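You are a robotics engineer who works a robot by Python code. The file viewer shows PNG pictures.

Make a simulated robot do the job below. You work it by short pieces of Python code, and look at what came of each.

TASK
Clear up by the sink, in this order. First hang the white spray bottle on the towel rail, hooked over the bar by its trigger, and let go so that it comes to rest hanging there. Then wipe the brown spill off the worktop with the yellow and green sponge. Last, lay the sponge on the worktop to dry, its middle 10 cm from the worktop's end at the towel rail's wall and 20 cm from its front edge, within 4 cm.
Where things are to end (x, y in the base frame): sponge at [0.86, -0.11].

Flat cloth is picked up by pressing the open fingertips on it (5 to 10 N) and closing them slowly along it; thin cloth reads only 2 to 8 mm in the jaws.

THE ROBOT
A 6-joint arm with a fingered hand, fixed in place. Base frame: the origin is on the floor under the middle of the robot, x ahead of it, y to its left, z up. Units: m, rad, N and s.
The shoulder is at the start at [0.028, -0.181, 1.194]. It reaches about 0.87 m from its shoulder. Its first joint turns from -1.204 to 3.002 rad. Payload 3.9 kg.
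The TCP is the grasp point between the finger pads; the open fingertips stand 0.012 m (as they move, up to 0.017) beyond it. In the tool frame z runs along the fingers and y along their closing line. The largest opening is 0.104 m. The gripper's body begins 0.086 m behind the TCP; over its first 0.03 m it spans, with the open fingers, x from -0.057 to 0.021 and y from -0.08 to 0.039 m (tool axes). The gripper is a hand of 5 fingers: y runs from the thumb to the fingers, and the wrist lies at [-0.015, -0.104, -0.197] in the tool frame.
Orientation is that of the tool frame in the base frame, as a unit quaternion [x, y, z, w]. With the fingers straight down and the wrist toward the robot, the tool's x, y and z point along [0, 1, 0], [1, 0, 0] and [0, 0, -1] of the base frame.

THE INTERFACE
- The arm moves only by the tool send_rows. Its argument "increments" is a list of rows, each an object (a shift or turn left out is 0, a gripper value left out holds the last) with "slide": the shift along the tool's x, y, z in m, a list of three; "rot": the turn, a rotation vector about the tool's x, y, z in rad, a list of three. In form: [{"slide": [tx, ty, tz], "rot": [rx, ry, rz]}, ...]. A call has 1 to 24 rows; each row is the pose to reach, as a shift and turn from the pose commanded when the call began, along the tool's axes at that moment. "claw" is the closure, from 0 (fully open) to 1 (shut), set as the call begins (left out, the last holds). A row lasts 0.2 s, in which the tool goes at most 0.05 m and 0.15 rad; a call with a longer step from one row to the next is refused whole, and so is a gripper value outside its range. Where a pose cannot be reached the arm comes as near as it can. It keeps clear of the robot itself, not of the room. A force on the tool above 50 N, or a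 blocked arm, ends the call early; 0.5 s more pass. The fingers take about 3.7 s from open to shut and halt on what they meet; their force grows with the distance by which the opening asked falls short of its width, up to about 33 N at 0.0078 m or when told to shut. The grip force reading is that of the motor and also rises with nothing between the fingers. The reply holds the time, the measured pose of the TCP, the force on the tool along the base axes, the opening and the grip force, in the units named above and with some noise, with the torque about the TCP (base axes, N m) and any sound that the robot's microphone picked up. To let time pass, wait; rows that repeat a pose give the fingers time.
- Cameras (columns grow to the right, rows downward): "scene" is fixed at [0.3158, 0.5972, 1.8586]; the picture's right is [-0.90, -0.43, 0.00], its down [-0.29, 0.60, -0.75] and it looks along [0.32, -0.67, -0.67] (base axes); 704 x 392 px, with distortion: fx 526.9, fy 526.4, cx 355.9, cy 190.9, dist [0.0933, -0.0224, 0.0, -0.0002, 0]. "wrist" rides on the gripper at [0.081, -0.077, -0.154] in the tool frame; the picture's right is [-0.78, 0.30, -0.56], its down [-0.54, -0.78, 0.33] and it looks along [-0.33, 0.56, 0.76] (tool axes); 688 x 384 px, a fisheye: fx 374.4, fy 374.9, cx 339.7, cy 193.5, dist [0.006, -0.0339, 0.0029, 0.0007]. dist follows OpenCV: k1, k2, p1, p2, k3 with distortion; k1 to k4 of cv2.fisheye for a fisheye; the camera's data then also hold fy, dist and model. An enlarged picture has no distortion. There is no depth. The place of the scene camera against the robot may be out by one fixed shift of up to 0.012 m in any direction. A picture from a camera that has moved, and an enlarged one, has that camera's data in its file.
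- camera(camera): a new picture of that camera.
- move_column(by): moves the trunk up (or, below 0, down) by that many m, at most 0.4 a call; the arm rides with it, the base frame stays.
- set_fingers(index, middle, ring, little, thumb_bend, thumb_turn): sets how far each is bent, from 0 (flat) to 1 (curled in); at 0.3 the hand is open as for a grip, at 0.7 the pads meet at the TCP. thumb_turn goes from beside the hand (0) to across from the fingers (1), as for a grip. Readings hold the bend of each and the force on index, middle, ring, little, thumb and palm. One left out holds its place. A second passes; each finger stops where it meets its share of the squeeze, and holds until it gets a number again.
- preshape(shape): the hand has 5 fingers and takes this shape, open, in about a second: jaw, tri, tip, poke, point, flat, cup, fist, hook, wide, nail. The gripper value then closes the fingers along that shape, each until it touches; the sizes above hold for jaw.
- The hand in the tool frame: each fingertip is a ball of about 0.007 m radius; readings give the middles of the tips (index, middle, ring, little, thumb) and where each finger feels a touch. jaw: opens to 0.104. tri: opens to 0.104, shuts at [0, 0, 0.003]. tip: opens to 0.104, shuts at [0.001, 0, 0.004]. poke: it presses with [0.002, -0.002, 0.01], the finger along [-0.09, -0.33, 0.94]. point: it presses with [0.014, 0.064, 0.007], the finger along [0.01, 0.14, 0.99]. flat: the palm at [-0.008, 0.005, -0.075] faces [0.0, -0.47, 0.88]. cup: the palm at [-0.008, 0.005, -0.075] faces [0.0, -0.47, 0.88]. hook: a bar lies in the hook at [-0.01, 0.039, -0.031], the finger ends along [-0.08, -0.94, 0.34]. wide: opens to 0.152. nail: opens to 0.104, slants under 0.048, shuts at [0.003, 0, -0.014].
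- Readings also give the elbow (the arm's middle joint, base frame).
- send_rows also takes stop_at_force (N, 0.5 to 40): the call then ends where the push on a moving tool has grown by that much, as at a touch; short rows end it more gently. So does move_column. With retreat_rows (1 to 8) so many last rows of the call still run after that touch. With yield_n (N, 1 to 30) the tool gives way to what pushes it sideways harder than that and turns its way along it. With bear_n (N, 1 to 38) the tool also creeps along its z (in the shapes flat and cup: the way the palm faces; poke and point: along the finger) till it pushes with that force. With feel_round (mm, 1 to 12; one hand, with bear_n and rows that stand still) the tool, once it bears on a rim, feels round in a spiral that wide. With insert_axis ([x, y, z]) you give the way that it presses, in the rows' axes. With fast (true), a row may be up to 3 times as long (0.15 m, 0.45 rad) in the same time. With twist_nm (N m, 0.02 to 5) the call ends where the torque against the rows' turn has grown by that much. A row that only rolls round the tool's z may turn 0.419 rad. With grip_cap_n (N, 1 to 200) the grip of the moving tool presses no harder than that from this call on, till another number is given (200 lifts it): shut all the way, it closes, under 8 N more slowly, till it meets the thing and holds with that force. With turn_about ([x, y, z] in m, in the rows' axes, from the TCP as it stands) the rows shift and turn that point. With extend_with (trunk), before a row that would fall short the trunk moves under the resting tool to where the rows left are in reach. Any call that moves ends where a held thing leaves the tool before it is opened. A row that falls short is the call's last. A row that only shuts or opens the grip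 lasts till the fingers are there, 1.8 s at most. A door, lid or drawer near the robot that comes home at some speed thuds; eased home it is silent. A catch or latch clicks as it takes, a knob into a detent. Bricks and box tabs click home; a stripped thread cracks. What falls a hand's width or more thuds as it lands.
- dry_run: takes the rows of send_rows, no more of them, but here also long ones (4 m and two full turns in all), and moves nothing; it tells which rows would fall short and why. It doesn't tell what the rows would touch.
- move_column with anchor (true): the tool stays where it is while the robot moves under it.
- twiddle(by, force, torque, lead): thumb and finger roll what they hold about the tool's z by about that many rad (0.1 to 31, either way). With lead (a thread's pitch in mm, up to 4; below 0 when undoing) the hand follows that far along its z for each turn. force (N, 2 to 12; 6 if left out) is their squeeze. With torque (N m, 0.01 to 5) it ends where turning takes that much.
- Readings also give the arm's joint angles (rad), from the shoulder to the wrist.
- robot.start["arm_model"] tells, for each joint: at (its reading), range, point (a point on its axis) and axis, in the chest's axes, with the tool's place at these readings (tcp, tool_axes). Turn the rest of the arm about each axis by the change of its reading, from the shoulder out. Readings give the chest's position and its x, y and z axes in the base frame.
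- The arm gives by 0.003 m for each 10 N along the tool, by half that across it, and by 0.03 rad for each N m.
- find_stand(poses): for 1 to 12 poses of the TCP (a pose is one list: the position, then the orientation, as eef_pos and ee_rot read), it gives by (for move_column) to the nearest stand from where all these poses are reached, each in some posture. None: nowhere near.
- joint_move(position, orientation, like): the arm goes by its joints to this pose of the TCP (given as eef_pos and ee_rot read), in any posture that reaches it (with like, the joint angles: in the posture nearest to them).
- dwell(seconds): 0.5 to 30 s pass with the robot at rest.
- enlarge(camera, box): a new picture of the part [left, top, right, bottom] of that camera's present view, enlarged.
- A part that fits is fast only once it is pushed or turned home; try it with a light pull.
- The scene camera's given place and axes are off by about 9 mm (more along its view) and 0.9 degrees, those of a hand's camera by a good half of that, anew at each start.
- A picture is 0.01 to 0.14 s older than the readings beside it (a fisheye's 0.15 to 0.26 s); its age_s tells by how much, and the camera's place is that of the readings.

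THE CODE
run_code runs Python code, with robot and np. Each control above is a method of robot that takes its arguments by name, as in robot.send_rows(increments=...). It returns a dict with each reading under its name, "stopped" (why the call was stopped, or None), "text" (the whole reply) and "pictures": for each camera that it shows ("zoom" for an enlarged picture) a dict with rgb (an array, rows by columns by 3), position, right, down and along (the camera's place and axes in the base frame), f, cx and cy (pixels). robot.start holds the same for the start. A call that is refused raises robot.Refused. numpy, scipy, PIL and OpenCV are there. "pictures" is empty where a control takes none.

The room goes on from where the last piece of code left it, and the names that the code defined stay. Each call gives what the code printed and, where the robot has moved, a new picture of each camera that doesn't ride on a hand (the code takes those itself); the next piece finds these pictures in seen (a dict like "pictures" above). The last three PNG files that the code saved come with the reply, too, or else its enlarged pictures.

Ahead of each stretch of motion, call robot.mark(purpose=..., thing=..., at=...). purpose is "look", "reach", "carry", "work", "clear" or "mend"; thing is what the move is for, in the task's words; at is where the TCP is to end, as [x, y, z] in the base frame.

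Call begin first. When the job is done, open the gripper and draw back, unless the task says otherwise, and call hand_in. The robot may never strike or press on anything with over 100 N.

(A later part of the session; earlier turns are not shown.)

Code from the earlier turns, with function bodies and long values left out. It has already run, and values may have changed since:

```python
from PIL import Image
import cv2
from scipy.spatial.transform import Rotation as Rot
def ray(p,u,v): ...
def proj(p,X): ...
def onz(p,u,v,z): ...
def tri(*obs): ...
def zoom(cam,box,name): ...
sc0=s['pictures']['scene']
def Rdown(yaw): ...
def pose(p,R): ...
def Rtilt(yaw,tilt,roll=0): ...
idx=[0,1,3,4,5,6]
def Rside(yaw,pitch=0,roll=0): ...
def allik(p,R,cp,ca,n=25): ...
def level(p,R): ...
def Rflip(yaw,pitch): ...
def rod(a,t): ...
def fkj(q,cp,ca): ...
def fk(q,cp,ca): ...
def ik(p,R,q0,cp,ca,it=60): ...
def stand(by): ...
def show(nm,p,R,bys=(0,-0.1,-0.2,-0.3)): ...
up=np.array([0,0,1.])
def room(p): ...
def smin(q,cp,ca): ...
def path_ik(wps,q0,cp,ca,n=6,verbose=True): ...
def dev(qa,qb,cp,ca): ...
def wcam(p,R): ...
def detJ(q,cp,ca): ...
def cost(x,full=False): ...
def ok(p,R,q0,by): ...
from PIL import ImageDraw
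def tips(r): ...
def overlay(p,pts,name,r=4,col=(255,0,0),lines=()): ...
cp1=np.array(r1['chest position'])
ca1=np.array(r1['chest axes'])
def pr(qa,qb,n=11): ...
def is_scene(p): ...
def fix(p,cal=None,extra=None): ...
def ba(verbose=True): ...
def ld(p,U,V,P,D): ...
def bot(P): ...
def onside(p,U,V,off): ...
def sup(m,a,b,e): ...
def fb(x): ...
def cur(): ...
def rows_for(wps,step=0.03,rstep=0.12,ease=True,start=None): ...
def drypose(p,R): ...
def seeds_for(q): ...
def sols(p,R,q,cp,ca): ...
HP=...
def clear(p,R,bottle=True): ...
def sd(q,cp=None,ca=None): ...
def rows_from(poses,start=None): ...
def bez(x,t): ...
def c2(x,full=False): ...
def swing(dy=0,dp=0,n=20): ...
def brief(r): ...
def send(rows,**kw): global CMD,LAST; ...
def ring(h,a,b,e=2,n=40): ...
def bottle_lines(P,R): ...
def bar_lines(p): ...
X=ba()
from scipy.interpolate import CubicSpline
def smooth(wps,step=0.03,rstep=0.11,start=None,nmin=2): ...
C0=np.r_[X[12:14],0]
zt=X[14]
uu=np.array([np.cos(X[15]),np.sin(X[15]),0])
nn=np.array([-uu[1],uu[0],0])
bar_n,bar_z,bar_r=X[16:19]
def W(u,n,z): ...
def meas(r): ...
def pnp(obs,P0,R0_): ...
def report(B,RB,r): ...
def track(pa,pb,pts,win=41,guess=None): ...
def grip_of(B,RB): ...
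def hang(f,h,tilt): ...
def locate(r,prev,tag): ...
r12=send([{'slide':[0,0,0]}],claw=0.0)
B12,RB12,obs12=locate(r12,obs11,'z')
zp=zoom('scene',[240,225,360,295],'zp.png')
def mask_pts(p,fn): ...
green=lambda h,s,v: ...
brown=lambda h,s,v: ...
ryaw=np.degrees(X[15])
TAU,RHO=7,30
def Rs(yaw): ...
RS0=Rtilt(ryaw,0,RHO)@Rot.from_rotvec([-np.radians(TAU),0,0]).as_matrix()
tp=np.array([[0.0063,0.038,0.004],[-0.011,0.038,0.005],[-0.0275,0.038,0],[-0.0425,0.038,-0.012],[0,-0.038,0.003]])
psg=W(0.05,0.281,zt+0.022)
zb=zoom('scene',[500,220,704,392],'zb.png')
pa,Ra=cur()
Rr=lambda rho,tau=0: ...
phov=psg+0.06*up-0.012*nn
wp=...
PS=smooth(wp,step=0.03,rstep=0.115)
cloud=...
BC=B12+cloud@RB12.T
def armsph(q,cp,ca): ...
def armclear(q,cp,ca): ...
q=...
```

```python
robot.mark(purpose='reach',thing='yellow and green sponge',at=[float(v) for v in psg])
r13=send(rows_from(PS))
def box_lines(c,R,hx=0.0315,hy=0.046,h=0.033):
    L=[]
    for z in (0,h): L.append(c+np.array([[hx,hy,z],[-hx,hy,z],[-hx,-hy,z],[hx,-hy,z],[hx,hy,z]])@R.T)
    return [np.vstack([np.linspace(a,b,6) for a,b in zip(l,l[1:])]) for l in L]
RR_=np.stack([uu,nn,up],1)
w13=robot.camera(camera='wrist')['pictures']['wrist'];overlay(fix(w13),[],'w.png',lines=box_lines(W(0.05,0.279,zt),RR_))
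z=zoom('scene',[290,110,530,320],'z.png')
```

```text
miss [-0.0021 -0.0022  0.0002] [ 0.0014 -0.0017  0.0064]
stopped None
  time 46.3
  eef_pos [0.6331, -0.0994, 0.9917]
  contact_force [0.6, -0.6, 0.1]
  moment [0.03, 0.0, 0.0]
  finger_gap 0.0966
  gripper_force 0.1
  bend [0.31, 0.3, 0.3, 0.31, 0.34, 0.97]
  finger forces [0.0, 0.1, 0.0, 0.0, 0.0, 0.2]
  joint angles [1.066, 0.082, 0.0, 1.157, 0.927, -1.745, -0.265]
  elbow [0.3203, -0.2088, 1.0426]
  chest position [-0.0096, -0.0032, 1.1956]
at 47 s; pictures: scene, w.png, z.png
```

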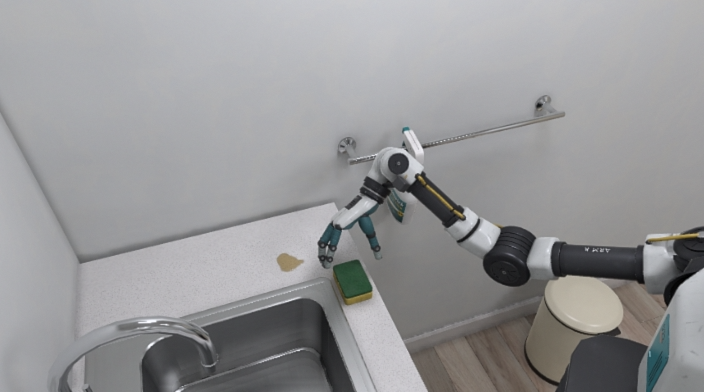

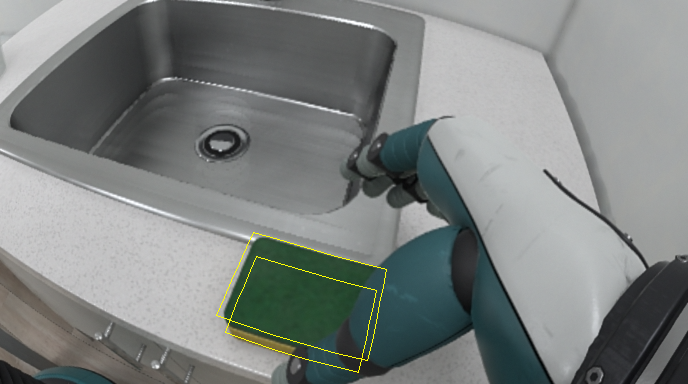

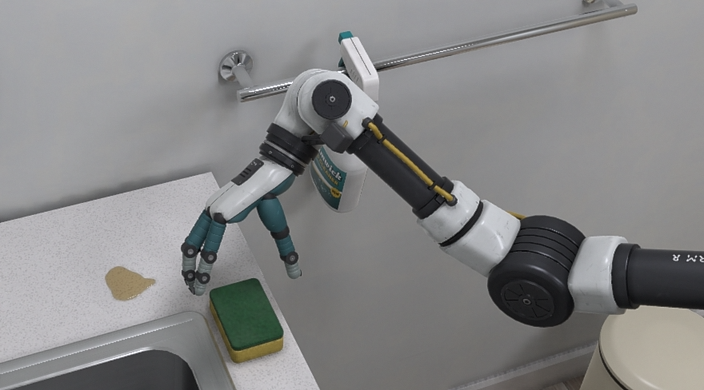

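```python
print(r13['fingertips'])
psg=W(0.051,0.281,zt+0.023)
PS=smooth([(psg,RS0)],step=0.018)
r14=send(rows_from(PS));print(room(tips(r14))-[0,0,zt])
if r14['stopped'] is None and np.linalg.norm(r14['contact_force'])<3:
    r15=send([{'slide':[0,0,0]}],claw=1.0,grip_cap_n=16);print(room(tips(r15))-[0,0,zt]);print(r15['text'])
w15=robot.camera(camera='wrist')['pictures']['wrist'];overlay(fix(w15),[],'w.png',lines=box_lines(W(0.05,0.279,zt),RR_))
z=zoom('scene',[300,235,410,310],'z.png')
```

```text
[[0.0061, 0.0575, 0.0027], [-0.0111, 0.0593, 0.004], [-0.0293, 0.059, 0.0], [-0.0425, 0.0558, -0.0176], [0.0003, -0.0594, 0.0024]]
miss [-0.0032 -0.0031 -0.0001] [ 0.0014 -0.0017  0.0064]
stopped None
  time 50.4
  eef_pos [0.6242, -0.0911, 0.9324]
  contact_force [-0.3, 0.2, -0.3]
  moment [0.03, 0.01, 0.02]
  finger_gap 0.0966
  gripper_force 0.1
  bend [0.31, 0.3, 0.3, 0.31, 0.34, 0.97]
  finger forces [0.0, 0.0, 0.0, 0.0, 0.0, 0.0]
  joint angles [0.963, 0.061, 0.0, 1.159, 0.901, -1.672, -0.335]
  elbow [0.3023, -0.1986, 1.0118]
  chest position [-0.0098, -0.0031, 1.1956]
[[ 0.1039  0.2846  0.0298]
 [ 0.106   0.2702  0.0203]
 [ 0.1053  0.2525  0.0146]
 [ 0.1001  0.2325  0.0228]
 [-0.0121  0.2858  0.0146]]
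miss [-0.0028 -0.0008  0.0008] [0.0011 0.0009 0.0082]
stopped None
  time 55.4
  eef_pos [0.6246, -0.0888, 0.9333]
  contact_force [-1.0, -0.3, 4.1]
  moment [-0.02, 0.05, 0.03]
  finger_gap 0.029
  gripper_force 16.4
  bend [0.72, 0.72, 0.71, 0.45, 0.46, 0.98]
  finger forces [0.0, 0.0, 0.1, 0.0, 0.0, 0.0]
  joint angles [0.967, 0.061, 0.0, 1.157, 0.899, -1.674, -0.333]
  elbow [0.3042, -0.2022, 1.012]
  chest position [-0.0103, -0.0018, 1.1957]
[[0.0456 0.2854 0.0232]
 [0.0482 0.2744 0.0155]
 [0.0508 0.2581 0.0087]
 [0.088  0.2374 0.0161]
 [0.0087 0.289  0.0171]]
time: 55.4
eef_pos: [0.6246, -0.0888, 0.9333]
ee_rot: [0.381, 0.885, 0.153, -0.217]
contact_force: [-1.0, -0.3, 4.1]
mean force: [0.42, 0.44, 1.43]
moment: [-0.02, 0.05, 0.03]
finger_gap: 0.029
gripper_force: 16.4
shape: jaw
bend: [0.72, 0.72, 0.71, 0.45, 0.46, 0.98]
finger forces: [0.0, 0.0, 0.1, 0.0, 0.0, 0.0]
fingertips: [[0.0023, -0.0031, 0.0017], [-0.0111, -0.0007, 0.0031], [-0.0286, 0.002, 0.0011], [-0.0431, 0.0409, -0.0112], [0.0026, -0.0405, 0.0043]]
joint angles: [0.967, 0.061, 0.0, 1.157, 0.899, -1.674, -0.333]
elbow: [0.3042, -0.2022, 1.012]
joints allow a turn about the tool's z of: [2.094, -0.524]
trunk travel left (down, up): [-0.3, 0.157]
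chest position: [-0.0103, -0.0018, 1.1957]
chest axes: [[0.9977, 0.0001, -0.0676], [0.0001, 1.0, 0.0019], [0.0676, -0.0019, 0.9977]]
at 55 s; pictures: scene, w.png, z.png
```

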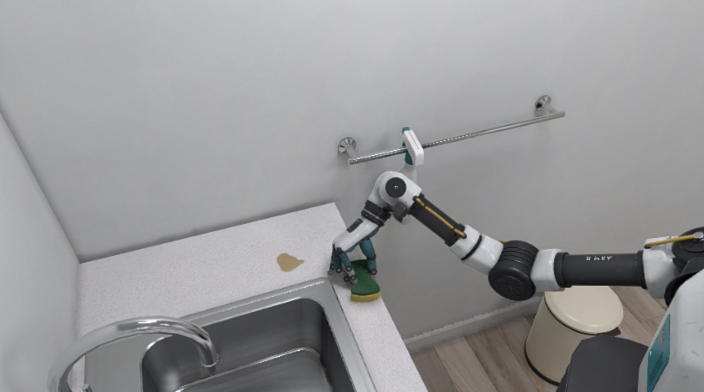

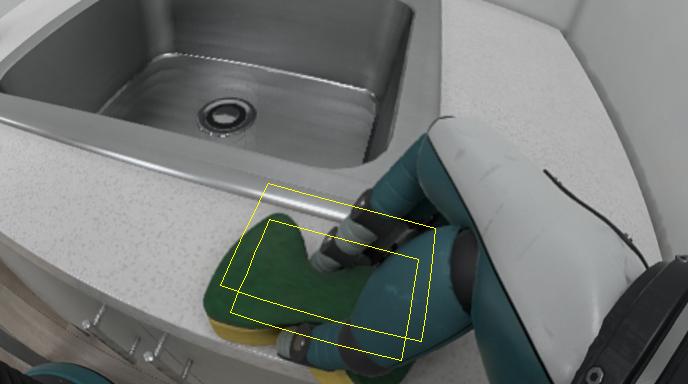

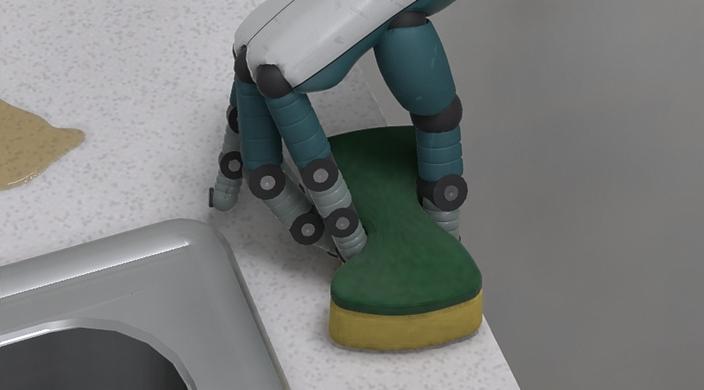

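```python
r16=send([{'slide':[0,0,0]}],claw=0.59);print(room(tips(r16))-[0,0,zt]);print(r16['fingertips'],r16.get('mean force'))
w16=robot.camera(camera='wrist')['pictures']['wrist'];overlay(fix(w16),[],'w.png',lines=box_lines(W(0.05,0.279,zt),RR_))
z=zoom('scene',[300,235,410,310],'z.png')
```

```text
miss [-0.0021 -0.0011 -0.0006] [ 0.0039 -0.0024  0.007 ]
stopped None
  time 56.7
  eef_pos [0.6253, -0.0891, 0.9319]
  contact_force [-0.7, 0.3, 0.2]
  moment [-0.04, 0.01, -0.03]
  finger_gap 0.0467
  gripper_force 16.1
  bend [0.51, 0.5, 0.51, 0.53, 0.56, 1.0]
  finger forces [0.0, 0.0, 0.1, 0.0, 0.0, 0.1]
  joint angles [0.962, 0.061, 0.0, 1.161, 0.901, -1.672, -0.335]
  elbow [0.3032, -0.2031, 1.0105]
  chest position [-0.0098, -0.0028, 1.1963]
[[0.0807 0.287  0.0264]
 [0.0827 0.2708 0.0177]
 [0.0809 0.2567 0.0117]
 [0.0782 0.2375 0.0146]
 [0.0242 0.2856 0.0184]]
[[0.0063, 0.0319, 0.0031], [-0.0121, 0.0338, 0.0028], [-0.0273, 0.0321, 0.0007], [-0.0425, 0.0308, -0.0117], [0.0015, -0.025, 0.0024]] [-0.51, -0.22, 1.8]
at 57 s; pictures: scene, w.png, z.png
```

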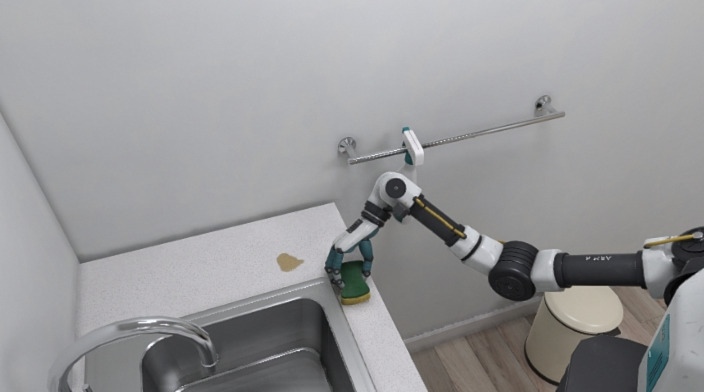

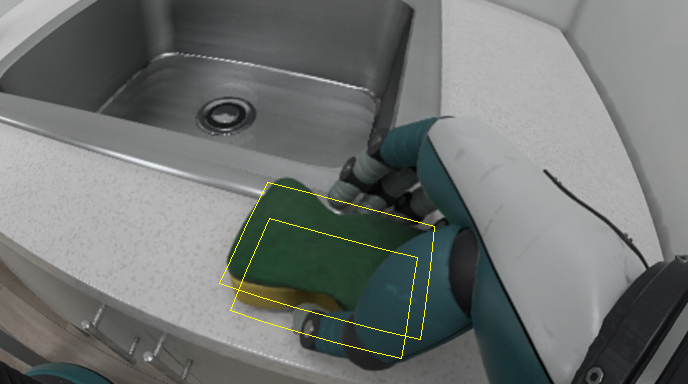

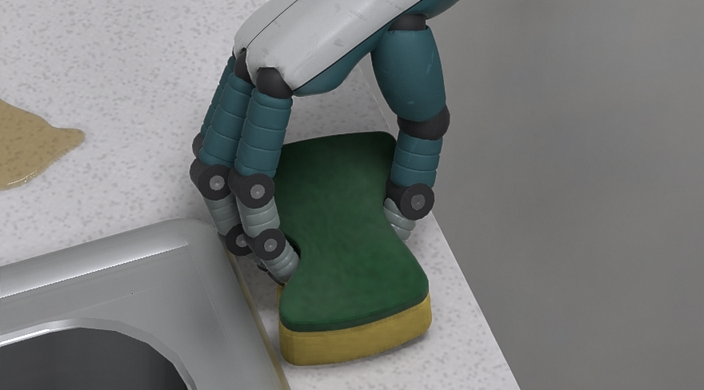

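```python
pa,Ra=cur();RWp=Rs(-28)
wp=[(pa+0.025*up,Ra),(W(0.06,0.235,zt+0.066),Rs(18)),(W(0.085,0.16,zt+0.055),RWp)]
PS=smooth(wp,step=0.022,rstep=0.115)
print(len(PS),robot.dry_run(increments=rows_from(PS))['text'].split('\n')[0])
q=np.array(r16['joint angles']);cl=[]
for p,R in PS:
    q,e=ik(p,R,q,cp1,ca1);cl.append(armclear(q,cp1,ca1))
print(np.min(cl,0))
if np.min(cl)>0.03:
    robot.mark(purpose='carry',thing='yellow and green sponge',at=[float(v) for v in wp[-1][0]])
    r17=send(rows_from(PS));print(r17['fingertips'])
    w17=robot.camera(camera='wrist')['pictures']['wrist'];Image.fromarray(w17['rgb']).save('w.png')
    z=zoom('scene',[260,190,400,290],'z.png')
```

```text
15 every row is in reach
[0.046 0.079 0.094]
miss [-0.0026 -0.0002 -0.0009] [-0.0029 -0.0054  0.0082]
stopped None
  time 61.1
  eef_pos [0.7342, -0.1501, 0.9636]
  contact_force [1.1, -0.1, -0.1]
  moment [0.01, -0.02, -0.02]
  finger_gap 0.0414
  gripper_force 0.3
  bend [0.52, 0.53, 0.56, 0.57, 0.55, 1.0]
  finger forces [0.0, 0.0, 0.1, 0.0, 0.1, 0.1]
  joint angles [0.894, -0.136, 0.0, 1.243, -0.155, -1.169, 0.742]
  elbow [0.2885, -0.1342, 0.9959]
  chest position [-0.0092, -0.0019, 1.1963]
[[0.0069, 0.0297, 0.0035], [-0.0106, 0.0297, 0.0041], [-0.0289, 0.0261, 0.0009], [-0.0439, 0.0261, -0.0122], [0.0004, -0.0298, 0.0037]]
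at 61 s; pictures: scene, w.png, z.png
```

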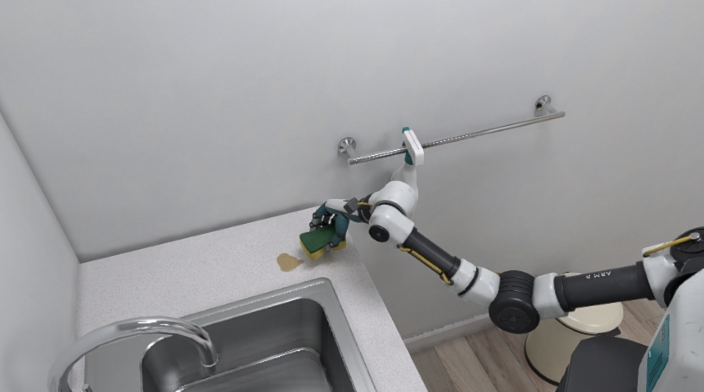

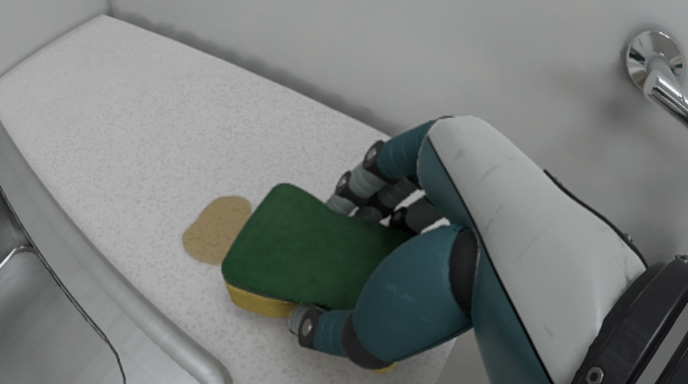

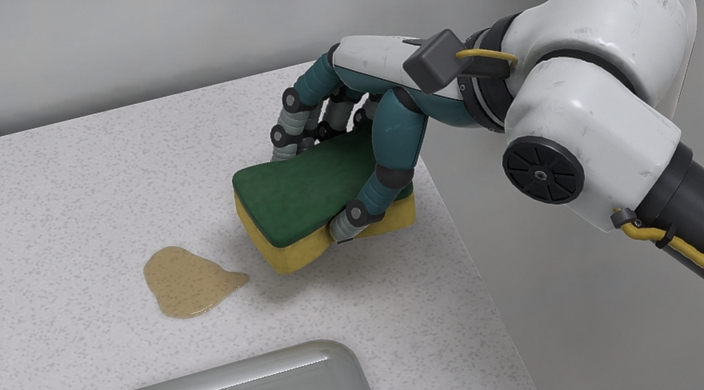

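```python
z17=z
for a,b in [((233,177),(282,182)),((279,247),(221,275)),((283,273),(232,303))]:
    P,e=tri((fix(z17),*a),(fix(w17),*b));print(room(P)-[0,0,zt],e)
pm,Rm=meas(r17);p16,R16=meas(r16)
print('expected',room([pm+Rm@R16.T@(W(*c)-p16) for c in [(0.079,0.322,zt+0.033),(0.022,0.322,zt+0.03),(0.022,0.322,zt+0.002)]])-[0,0,zt])
print(room(tips(r17))-[0,0,zt])
wa=zoom('wrist',[200,130,450,380],'wa.png')
z=zoom('scene',[290,205,360,270],'z.png')
```

```text
[0.1303 0.1385 0.0606] [0.002028907247077994, 0.0020289072470780463]
[0.1205 0.1999 0.0588] [0.0017544395219992398, 0.0017544395219990562]
[0.118  0.2002 0.0338] [5.217919572304175e-05, 5.21791957230195e-05]
expected [[0.1304 0.1447 0.0647]
 [0.1135 0.1992 0.0616]
 [0.1135 0.1991 0.0336]]
[[0.0976 0.135  0.0579]
 [0.0835 0.1304 0.0486]
 [0.0659 0.1289 0.0418]
 [0.0469 0.1245 0.0456]
 [0.078  0.1906 0.0478]]
at 61 s; pictures: wa.png, z.png
```

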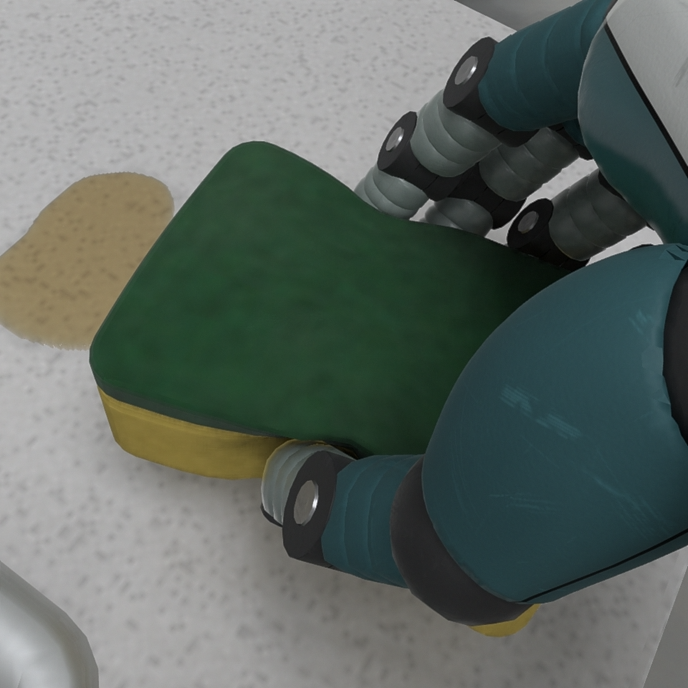

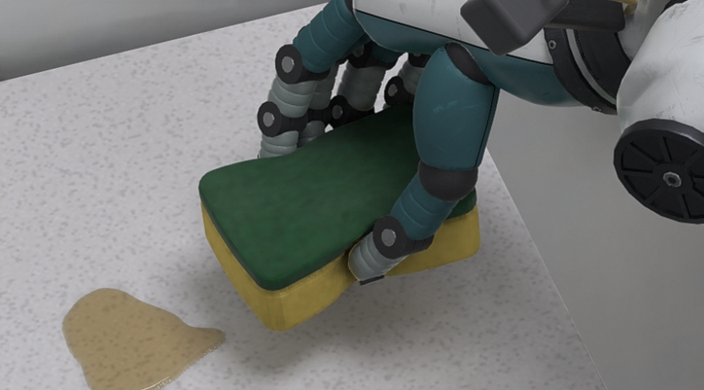

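```python
robot.mark(purpose='carry',thing='yellow and green sponge',at=[float(v) for v in W(0.095,0.158,zt+0.022)])
r18=robot.move_column(by=-0.17,anchor=True);print(r18['text'])
cp2=np.array(r18['chest position']);ca2=np.array(r18['chest axes'])
print(meas(r18)[0]-cur()[0])
q=np.array(r18['joint angles'])
for un in [(0.095,0.158),(0.16,0.17),(0.21,0.17),(0.22,0.155),(0.21,0.14),(0.2005,0.1015)]:
    p=W(*un,zt+0.022);q,e=ik(p,RWp,q,cp2,ca2);print(un,q[idx].round(2),round(e,4),armclear(q,cp2,ca2),drypose(p,RWp))
w18=robot.camera(camera='wrist')['pictures']['wrist'];Image.fromarray(w18['rgb']).save('w.png')
```

```text
time: 64.3
eef_pos: [0.7341, -0.1494, 0.9647]
ee_rot: [0.832, 0.487, 0.254, -0.081]
contact_force: [-0.8, 0.2, -0.3]
moment: [-0.03, -0.02, 0.03]
finger_gap: 0.0414
gripper_force: 0.7
shape: jaw
bend: [0.52, 0.53, 0.56, 0.57, 0.55, 1.0]
finger forces: [0.1, 0.0, 0.0, 0.0, 0.1, 0.0]
fingertips: [[0.0069, 0.0297, 0.0035], [-0.0106, 0.0297, 0.0041], [-0.0289, 0.0261, 0.0009], [-0.0439, 0.0261, -0.0122], [0.0004, -0.0298, 0.0037]]
joint angles: [1.346, -0.164, 0.0, 1.511, -0.169, -1.674, 0.7]
elbow: [0.3833, -0.1268, 0.8734]
trunk travel left (down, up): [-0.13, 0.327]
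chest position: [0.047, -0.0012, 1.0186]
chest axes: [[0.961, 0.0004, -0.2765], [0.0, 1.0, 0.0016], [0.2765, -0.0015, 0.961]]
[-0.0027  0.0005  0.0002]
(0.095, 0.158) [ 1.28 -0.16  1.49 -0.17 -1.59  0.72] 0.0 [0.125 0.109 0.04 ] every row is in reach
(0.16, 0.17) [ 1.37 -0.26  1.25 -0.27 -1.45  0.79] 0.0 [0.181 0.15  0.014] every row is in reach
(0.21, 0.17) [ 1.48 -0.29  0.97 -0.3  -1.3   0.87] 0.0 [0.222 0.183 0.013] every row is in reach
(0.22, 0.155) [ 1.55 -0.27  0.84 -0.27 -1.23  0.89] 0.0 [0.224 0.174 0.022] every row is in reach
(0.21, 0.14) [ 1.55 -0.24  0.84 -0.24 -1.23  0.87] 0.0 [0.208 0.156 0.026] every row is in reach
(0.2005, 0.1015) [ 1.64 -0.17  0.67 -0.17 -1.14  0.85] 0.0 [0.185 0.118 0.046] every row is in reach
at 64 s; pictures: scene, w.png
```

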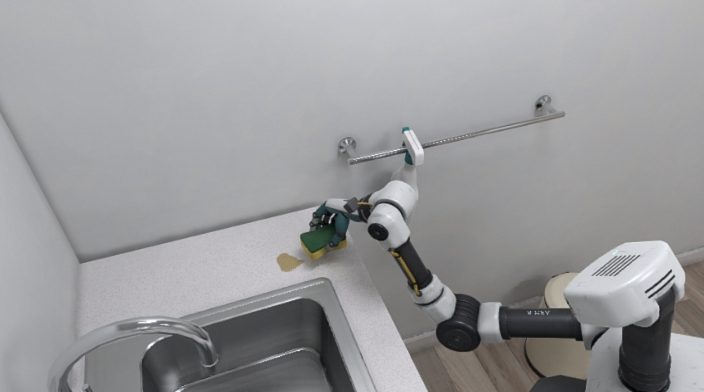

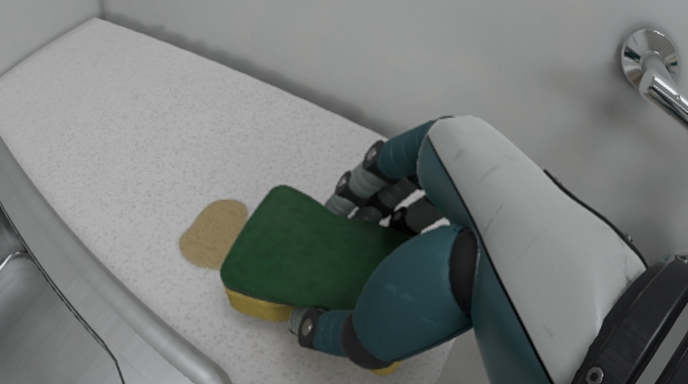

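```python
q18=np.array(r18['joint angles'])
for yw in (-20,-12,-5,3):
    q=q18.copy();print(yw)
    for un in [(0.11,0.16),(0.16,0.165),(0.2,0.165),(0.21,0.15),(0.2,0.135),(0.2005,0.1015)]:
        p=W(*un,zt+0.021);q,e=ik(p,Rs(yw),q,cp2,ca2);print('  ',un,q[idx].round(2),round(e,4),armclear(q,cp2,ca2),room(fk(q,cp2,ca2)[2][3]).round(3))
z=zoom('scene',[340,200,540,370],'z.png');zf=fix(z)
c,r_=armsph(q18,cp2,ca2);im=Image.fromarray(z['rgb']);d=ImageDraw.Draw(im)
for (u,v),cc,rr_ in zip(proj(zf,c)[:14],c,r_):
    k=zf['f']*rr_/((cc-zf['position'])@zf['along']);d.ellipse([u-k,v-k,u+k,v+k],outline=(255,0,0))
im.save('z.png')
```

```text
-20
   (0.11, 0.16) [ 1.31 -0.13  1.44 -0.03 -1.58  0.63] 0.0 [0.115 0.111 0.045] [-0.156  0.421  0.865]
   (0.16, 0.165) [ 1.39 -0.2   1.24 -0.1  -1.45  0.67] 0.0 [0.158 0.14  0.026] [-0.135  0.432  0.89 ]
   (0.2, 0.165) [ 1.48 -0.23  1.03 -0.13 -1.33  0.71] 0.0 [0.192 0.151 0.021] [-0.122  0.435  0.918]
   (0.21, 0.15) [ 1.54 -0.21  0.89 -0.1  -1.26  0.72] 0.0 [0.194 0.142 0.029] [-0.122  0.425  0.938]
   (0.2, 0.135) [ 1.55 -0.18  0.88 -0.07 -1.25  0.7 ] 0.0 [0.179 0.124 0.034] [-0.128  0.416  0.94 ]
   (0.2005, 0.1015) [ 1.66 -0.13  0.65 -0.01 -1.13  0.68] 0.0 [0.169 0.095 0.057] [-0.135  0.398  0.975]
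-12
   (0.11, 0.16) [ 1.33 -0.08  1.43  0.14 -1.59  0.54] 0.0 [0.095 0.102 0.057] [-0.166  0.405  0.869]
   (0.16, 0.165) [ 1.41 -0.15  1.23  0.06 -1.47  0.56] 0.0 [0.139 0.118 0.037] [-0.143  0.417  0.895]
   (0.2, 0.165) [ 1.5  -0.19  1.01  0.03 -1.34  0.58] 0.0 [0.175 0.128 0.031] [-0.129  0.421  0.924]
   (0.21, 0.15) [ 1.57 -0.17  0.86  0.05 -1.26  0.58] 0.0 [0.178 0.119 0.04 ] [-0.129  0.412  0.946]
   (0.2, 0.135) [ 1.58 -0.14  0.85  0.09 -1.26  0.55] 0.0 [0.164 0.101 0.046] [-0.135  0.403  0.949]
   (0.2005, 0.1015) [ 1.72 -0.09  0.56  0.15 -1.11  0.5 ] 0.0 [0.156 0.072 0.074] [-0.142  0.386  0.994]
-5
   (0.11, 0.16) [ 1.35 -0.03  1.39  0.28 -1.6   0.46] 0.0 [0.08  0.091 0.068] [-0.174  0.391  0.876]
   (0.16, 0.165) [ 1.43 -0.11  1.19  0.2  -1.48  0.46] 0.0 [0.126 0.098 0.047] [-0.15   0.404  0.902]
   (0.2, 0.165) [ 1.53 -0.15  0.97  0.17 -1.34  0.46] 0.0 [0.163 0.108 0.042] [-0.135  0.408  0.934]
   (0.21, 0.15) [ 1.61 -0.13  0.8   0.19 -1.26  0.45] 0.0 [0.167 0.099 0.052] [-0.135  0.401  0.958]
   (0.2, 0.135) [ 1.62 -0.1   0.77  0.22 -1.25  0.42] 0.0 [0.154 0.081 0.06 ] [-0.141  0.392  0.963]
   (0.2005, 0.1015) [ 1.89 -0.05  0.21  0.32 -0.98  0.3 ] 0.0005 [0.149 0.053 0.082] [-0.151  0.38   1.053]
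3
   (0.11, 0.16) [ 1.38  0.02  1.33  0.43 -1.61  0.36] 0.0 [0.066 0.068 0.079] [-0.182  0.376  0.886]
   (0.16, 0.165) [ 1.47 -0.06  1.12  0.35 -1.49  0.34] 0.0 [0.115 0.075 0.059] [-0.157  0.389  0.915]
   (0.2, 0.165) [ 1.58 -0.11  0.88  0.32 -1.35  0.32] 0.0 [0.153 0.087 0.056] [-0.141  0.395  0.95 ]
   (0.21, 0.15) [ 1.68 -0.09  0.67  0.35 -1.24  0.28] 0.0 [0.159 0.078 0.071] [-0.141  0.388  0.983]
   (0.2, 0.135) [ 1.71 -0.06  0.61  0.38 -1.23  0.25] 0.0 [0.147 0.06  0.081] [-0.147  0.38   0.991]
   (0.2005, 0.1015) [ 1.9  -0.02  0.23  0.44 -1.05  0.14] 0.135 [0.135 0.035 0.083] [-0.159  0.372  1.055]
at 64 s; pictures: z.png
```

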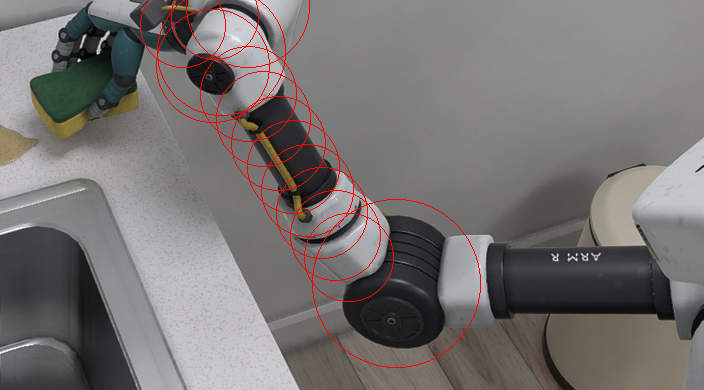

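```python
RWp=Rs(-16)
PS=smooth([(W(0.10,0.158,zt+0.0225),RWp)],step=0.012)
r19=send(rows_from(PS),claw=0.65);print(room(tips(r19))-[0,0,zt],room(r19['eef_pos'])-[0,0,zt])
w19=robot.camera(camera='wrist')['pictures']['wrist'];Image.fromarray(w19['rgb']).save('w.png')
z=zoom('scene',[260,210,370,285],'z.png')
```

```text
miss [-0.0016  0.0007  0.0007] [-0.0001 -0.0035  0.005 ]
stopped None
  time 65.8
  eef_pos [0.7473, -0.14, 0.9327]
  contact_force [-0.3, -0.4, 2.5]
  moment [0.03, -0.02, 0.01]
  finger_gap 0.0343
  gripper_force 1.7
  bend [0.54, 0.54, 0.57, 0.59, 0.59, 1.0]
  finger forces [0.1, 0.1, 0.1, 0.0, 0.0, 0.0]
  joint angles [1.311, -0.098, 0.0, 1.473, 0.061, -1.611, 0.579]
  elbow [0.3804, -0.1514, 0.8663]
  chest position [0.0469, -0.0015, 1.0186]
[[0.1175 0.1378 0.0259]
 [0.1052 0.1304 0.0176]
 [0.0877 0.1265 0.011 ]
 [0.071  0.1183 0.0154]
 [0.0918 0.1837 0.0165]] [0.0994 0.1596 0.0232]
at 66 s; pictures: scene, w.png, z.png
```

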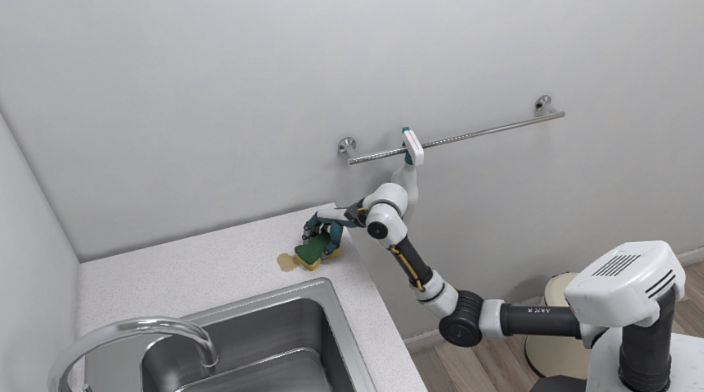

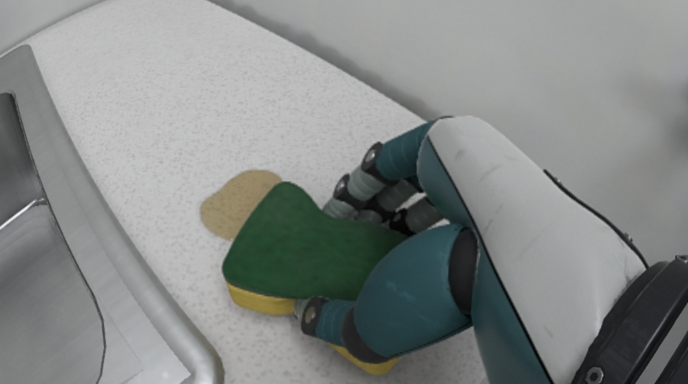

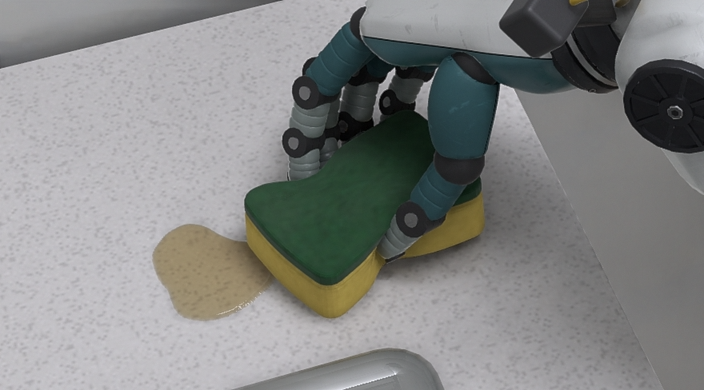

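```python
def stroke(pts,n=24):
    pa,Ra=cur();Q=room(pa);P=np.array([Q[:2]]+list(pts));S=np.r_[0,np.cumsum(np.linalg.norm(np.diff(P,axis=0),axis=1))]
    cs=CubicSpline(S,P,bc_type='natural');w=np.r_[0.35,0.75,np.ones(n-4),0.75,0.35];T=np.cumsum(w)/w.sum()*S[-1]
    return [(W(*cs(t),Q[2]),Ra) for t in T]
PS=stroke([(0.14,0.161),(0.18,0.163),(0.2,0.16),(0.208,0.151),(0.2,0.142),(0.17,0.139),(0.13,0.142),(0.095,0.147)])
print(robot.dry_run(increments=rows_from(PS))['text'].split('\n')[0])
dn=[float(v) for v in cur()[1].T@(-up)]
robot.mark(purpose='work',thing='brown spill',at=[float(v) for v in PS[-1][0]])
r20=send(rows_from(PS),bear_n=4.5,insert_axis=dn);print(r20['text'].split('chest axes')[1]);print(room(tips(r20))-[0,0,zt],room(r20['eef_pos'])-[0,0,zt])
w20=robot.camera(camera='wrist')['pictures']['wrist'];Image.fromarray(w20['rgb']).save('w.png')
z=zoom('scene',[250,210,360,285],'z.png')
```

```text
every row is in reach
miss [-0.0009  0.0024 -0.0015] [-0.0014 -0.0128  0.0067]
stopped None
  time 70.9
  eef_pos [0.7522, -0.1496, 0.9305]
  contact_force [2.3, 2.2, 5.5]
  moment [-0.08, -0.09, 0.03]
  finger_gap 0.0356
  gripper_force 0.6
  bend [0.53, 0.53, 0.57, 0.59, 0.58, 1.0]
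  finger forces [0.1, 0.0, 2.5, 0.0, 0.0, 0.0]
  joint angles [1.312, -0.068, 0.0, 1.456, 0.093, -1.588, 0.574]
  elbow [0.3843, -0.1579, 0.8658]
  chest position [0.0466, -0.0011, 1.0186]
: [[0.9611, 0.0005, -0.2762], [-0.0001, 1.0, 0.0014], [0.2762, -0.0014, 0.9611]]
[[0.1162 0.1267 0.0233]
 [0.1008 0.1194 0.0147]
 [0.0845 0.1161 0.009 ]
 [0.0679 0.1079 0.0133]
 [0.0873 0.1755 0.0153]] [0.0961 0.1494 0.021 ]
at 71 s; pictures: scene, w.png, z.png
```

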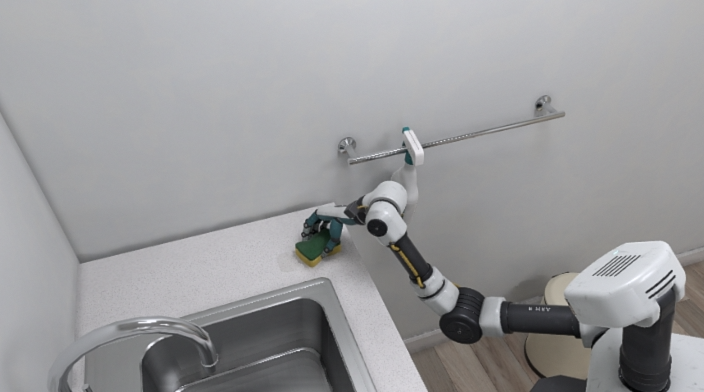

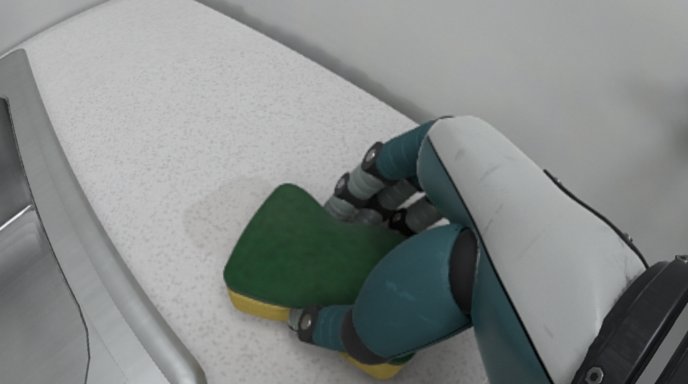

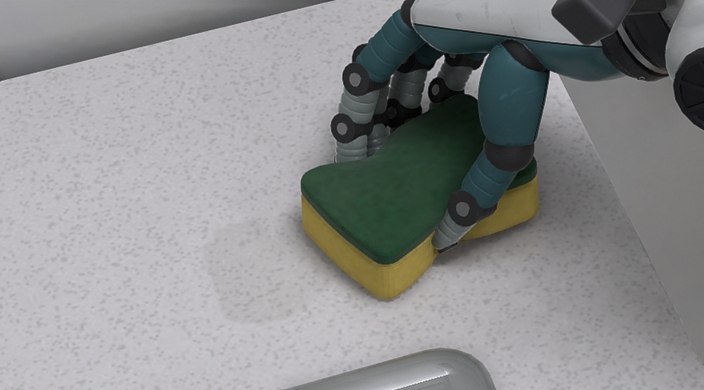

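```python
def topview(p,u0=0.05,u1=0.30,n0=0.03,n1=0.24,res=0.0005):
    us=np.arange(u1,u0,-res);ns=np.arange(n0,n1,res);UU,NN=np.meshgrid(us,ns)
    P=C0+UU[...,None]*uu+NN[...,None]*nn+zt*up;uv=proj(fix(p),P.reshape(-1,3)).reshape(*UU.shape,2).astype(np.float32)
    return cv2.remap(p['rgb'],uv[...,0],uv[...,1],cv2.INTER_LINEAR),UU,NN
def film(p):
    T,UU,NN=topview(p);T=T.astype(float)
    a=T[np.hypot(UU-0.172,NN-0.16)<0.011].mean(0);b=T[np.hypot(UU-0.212,NN-0.165)<0.011].mean(0);return a.round(1),b.round(1),(a/b).round(3)
print(film(z),film(w20),film(zp));z20=z
pa,Ra=cur();pm=meas(r20)[0];CMD=[np.r_[pa[:2],pm[2]],Ra]
PS=stroke([(0.13,0.16),(0.17,0.166),(0.2,0.163),(0.209,0.152),(0.2,0.141),(0.17,0.138),(0.13,0.143),(0.085,0.15)])
PS=[(p,R@Rot.from_rotvec([0,-np.radians(3)*min(1,(i+1)/3),0]).as_matrix()) for i,(p,R) in enumerate(PS)]
print((tp@PS[-1][1].T)[:,2],robot.dry_run(increments=rows_from(PS))['text'].split('\n')[0])
robot.mark(purpose='work',thing='brown spill',at=[float(v) for v in PS[-1][0]])
r21=send(rows_from(PS),bear_n=4.5,insert_axis=dn);print(room(tips(r21))-[0,0,zt],room(r21['eef_pos'])-[0,0,zt])
w21=robot.camera(camera='wrist')['pictures']['wrist'];Image.fromarray(w21['rgb']).save('w.png')
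z21=zoom('scene',[250,210,360,285],'z.png');print(film(z21),film(w21))
```

```text
(array([182.5, 180.2, 181.9]), array([191.5, 189.8, 193.9]), array([0.953, 0.95 , 0.938])) (array([175.9, 175.2, 173.4]), array([188. , 188. , 188.7]), array([0.936, 0.932, 0.919])) (array([151.4, 134.2, 101.6]), array([188.6, 187. , 190.9]), array([0.803, 0.718, 0.532]))
[ 0.0033 -0.0054 -0.0085 -0.0047 -0.0067] every row is in reach
miss [-0.0002  0.0024 -0.0026] [-0.0007 -0.0134  0.006 ]
stopped None
  time 76.1
  eef_pos [0.7437, -0.1546, 0.9279]
  contact_force [2.0, 0.8, 3.7]
  moment [-0.11, -0.09, 0.05]
  finger_gap 0.0361
  gripper_force 0.5
  bend [0.53, 0.54, 0.57, 0.59, 0.58, 0.99]
  finger forces [0.0, 0.0, 1.9, 0.0, 0.1, 0.0]
  joint angles [1.307, -0.08, 0.0, 1.482, 0.044, -1.628, 0.541]
  elbow [0.3782, -0.1517, 0.8627]
  chest position [0.0467, -0.0012, 1.0187]
[[0.1066 0.129  0.0203]
 [0.0908 0.1216 0.0125]
 [0.0742 0.1184 0.0077]
 [0.0577 0.1104 0.013 ]
 [0.0777 0.1779 0.0126]] [0.0865 0.1518 0.0184]
(array([185.4, 183.4, 185.9]), array([191.5, 190. , 194. ]), array([0.968, 0.966, 0.958])) (array([177.3, 177. , 176.3]), array([186.4, 186.4, 187. ]), array([0.951, 0.95 , 0.942]))
at 76 s; pictures: scene, w.png, z.png
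```

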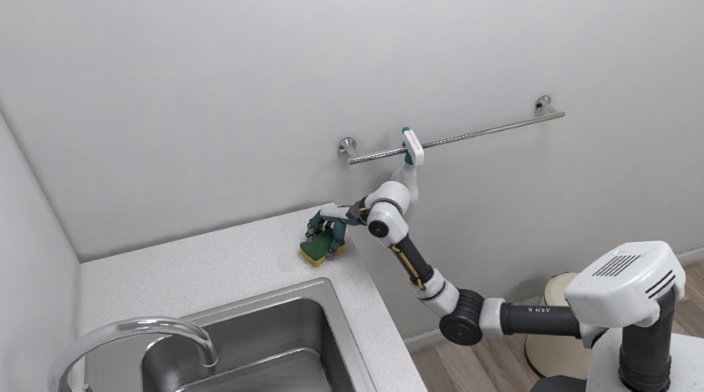

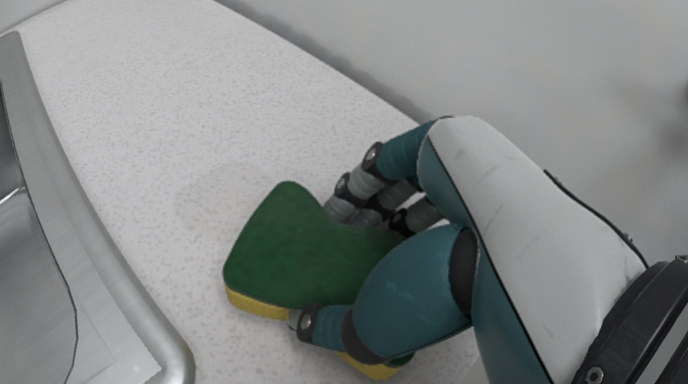

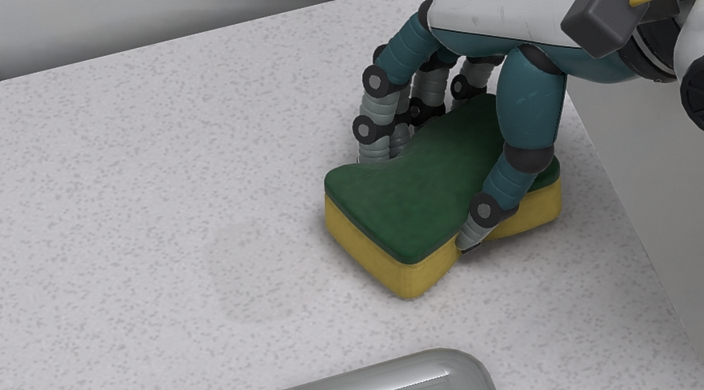

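```python
r22=robot.dwell(seconds=5);print(r22['mean force'])
z22=zoom('scene',[250,210,360,285],'z.png');w22=robot.camera(camera='wrist')['pictures']['wrist'];print(film(z22),film(w22))
def enh(p):
    T=topview(p)[0].astype(np.float32);T=cv2.GaussianBlur(T,(0,0),3)
    g=np.clip((T.mean(2)-170)*9,0,255);y=np.clip(((T[...,0]+T[...,1])/2-T[...,2]+5)*40,0,255)
    return np.vstack([g,y]).astype(np.uint8)
Image.fromarray(np.hstack([enh(p) for p in (z20,z21,z22)])).save('enh.png')
```

```text
[1.99, 1.2, 5.22]
(array([187.6, 186. , 188.5]), array([191.6, 190. , 194. ]), array([0.979, 0.979, 0.972])) (array([171.1, 171.1, 170.5]), array([177.2, 177.3, 178. ]), array([0.966, 0.965, 0.958]))
at 81 s; pictures: scene, z.png, enh.png
```

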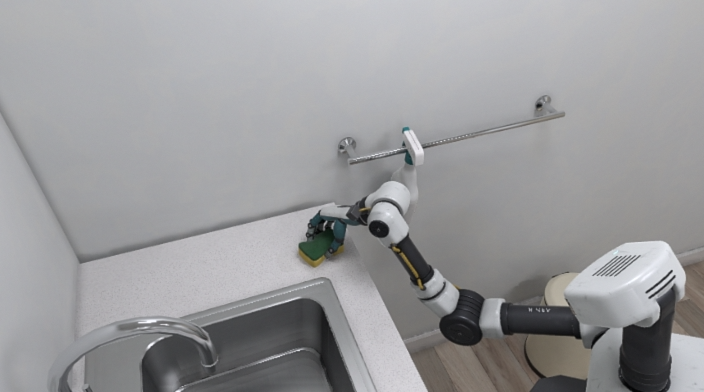

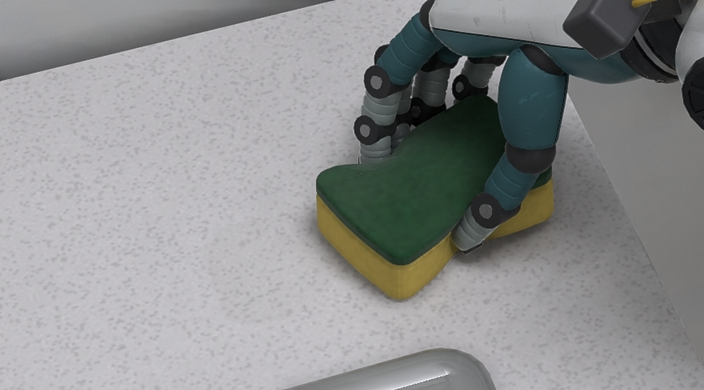

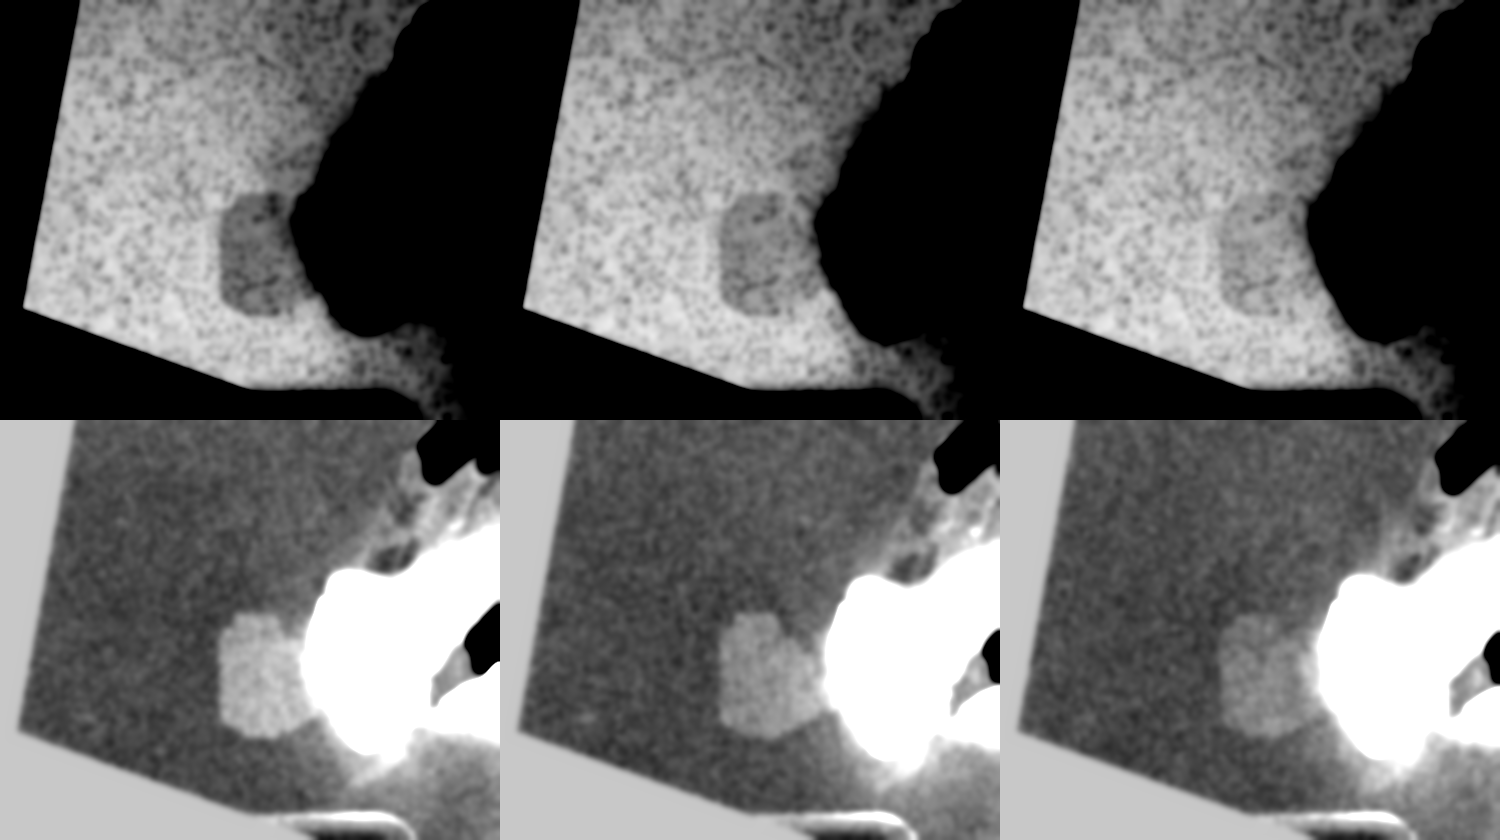

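```python
cs_=np.array([onz(fix(z22),*q,zt+0.031) for q in [(316,178),(402,263),(490,95),(553,172)]]);sc_=cs_.mean(0);print(room(cs_),room(sc_))
pm,Rm=meas(r22);pa,Ra=cur();CMD=[np.r_[pa[:2],pm[2]-0.001],Ra]
Rz=Rot.from_rotvec([0,0,np.radians(-6)]).as_matrix();Rf=Rz@Ra
offs=Rz@np.r_[(sc_-pm)[:2],0];print(offs)
pf=np.array([0.86,-0.11,zt+0.0205])-offs+np.array([0.001,0,0])
pa=cur()[0]
wp=[(pa+0.018*up+0.04*(pf-pa),Ra),(0.5*(pa+pf)+0.028*up,Rot.from_rotvec([0,0,np.radians(-3)]).as_matrix()@Ra),(pf+0.016*up-0.04*(pf-pa),Rf),(pf,Rf)]
PS=smooth(wp,step=0.014)
t=robot.dry_run(increments=rows_from(PS))['text'];print(len(PS),t)
q=np.array(r22['joint angles']);cl=[]
for p,R in PS:
    q,e=ik(p,R,q,cp2,ca2);cl.append(armclear(q,cp2,ca2))
print(np.min(cl,0),q)
if 'every' in t and np.min(cl)>0.02:
    robot.mark(purpose='carry',thing='yellow and green sponge',at=[float(v) for v in pf])
    r23=send(rows_from(PS));print(room(tips(r23))-[0,0,zt],room(r23['eef_pos'])-[0,0,zt])
    w23=robot.camera(camera='wrist')['pictures']['wrist'];Image.fromarray(w23['rgb']).save('w.png')
    z23=zoom('scene',[225,195,355,285],'z.png')
```

```text
[[0.1351 0.14   0.9405]
 [0.113  0.2015 0.9405]
 [0.0447 0.1168 0.9405]
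 [0.0329 0.1727 0.9405]] [0.0814 0.1577 0.9405]
[-0.0077  0.0014  0.    ]
14 every row is in reach
fingertips at the last pose, as now bent (base frame): [[0.896, -0.115, 0.932], [0.889, -0.13, 0.925], [0.879, -0.143, 0.921], [0.871, -0.16, 0.925], [0.843, -0.095, 0.925]]
[0.087 0.083 0.056] [ 1.7601 -0.1406  0.      0.4315 -0.0875 -1.0428  0.7285]
miss [-0.0001  0.0013  0.0015] [-0.0057 -0.0047  0.0071]
stopped None
  time 84.2
  eef_pos [0.8686, -0.1101, 0.9315]
  contact_force [-0.6, -0.6, 2.2]
  moment [0.03, -0.02, 0.0]
  finger_gap 0.0362
  gripper_force 0.6
  bend [0.53, 0.53, 0.57, 0.59, 0.58, 0.99]
  finger forces [0.1, 0.1, 0.0, 0.1, 0.0, 0.1]
  joint angles [1.77, -0.15, 0.0, 0.421, -0.094, -1.038, 0.728]
  elbow [0.4109, -0.1324, 1.0102]
  chest position [0.0471, -0.0012, 1.0187]
[[0.2241 0.0706 0.0237]
 [0.2075 0.0649 0.016 ]
 [0.1906 0.0634 0.0113]
 [0.1735 0.0571 0.0167]
 [0.2003 0.1222 0.0163]] [0.2065 0.0953 0.022 ]
at 84 s; pictures: scene, w.png, z.png
```

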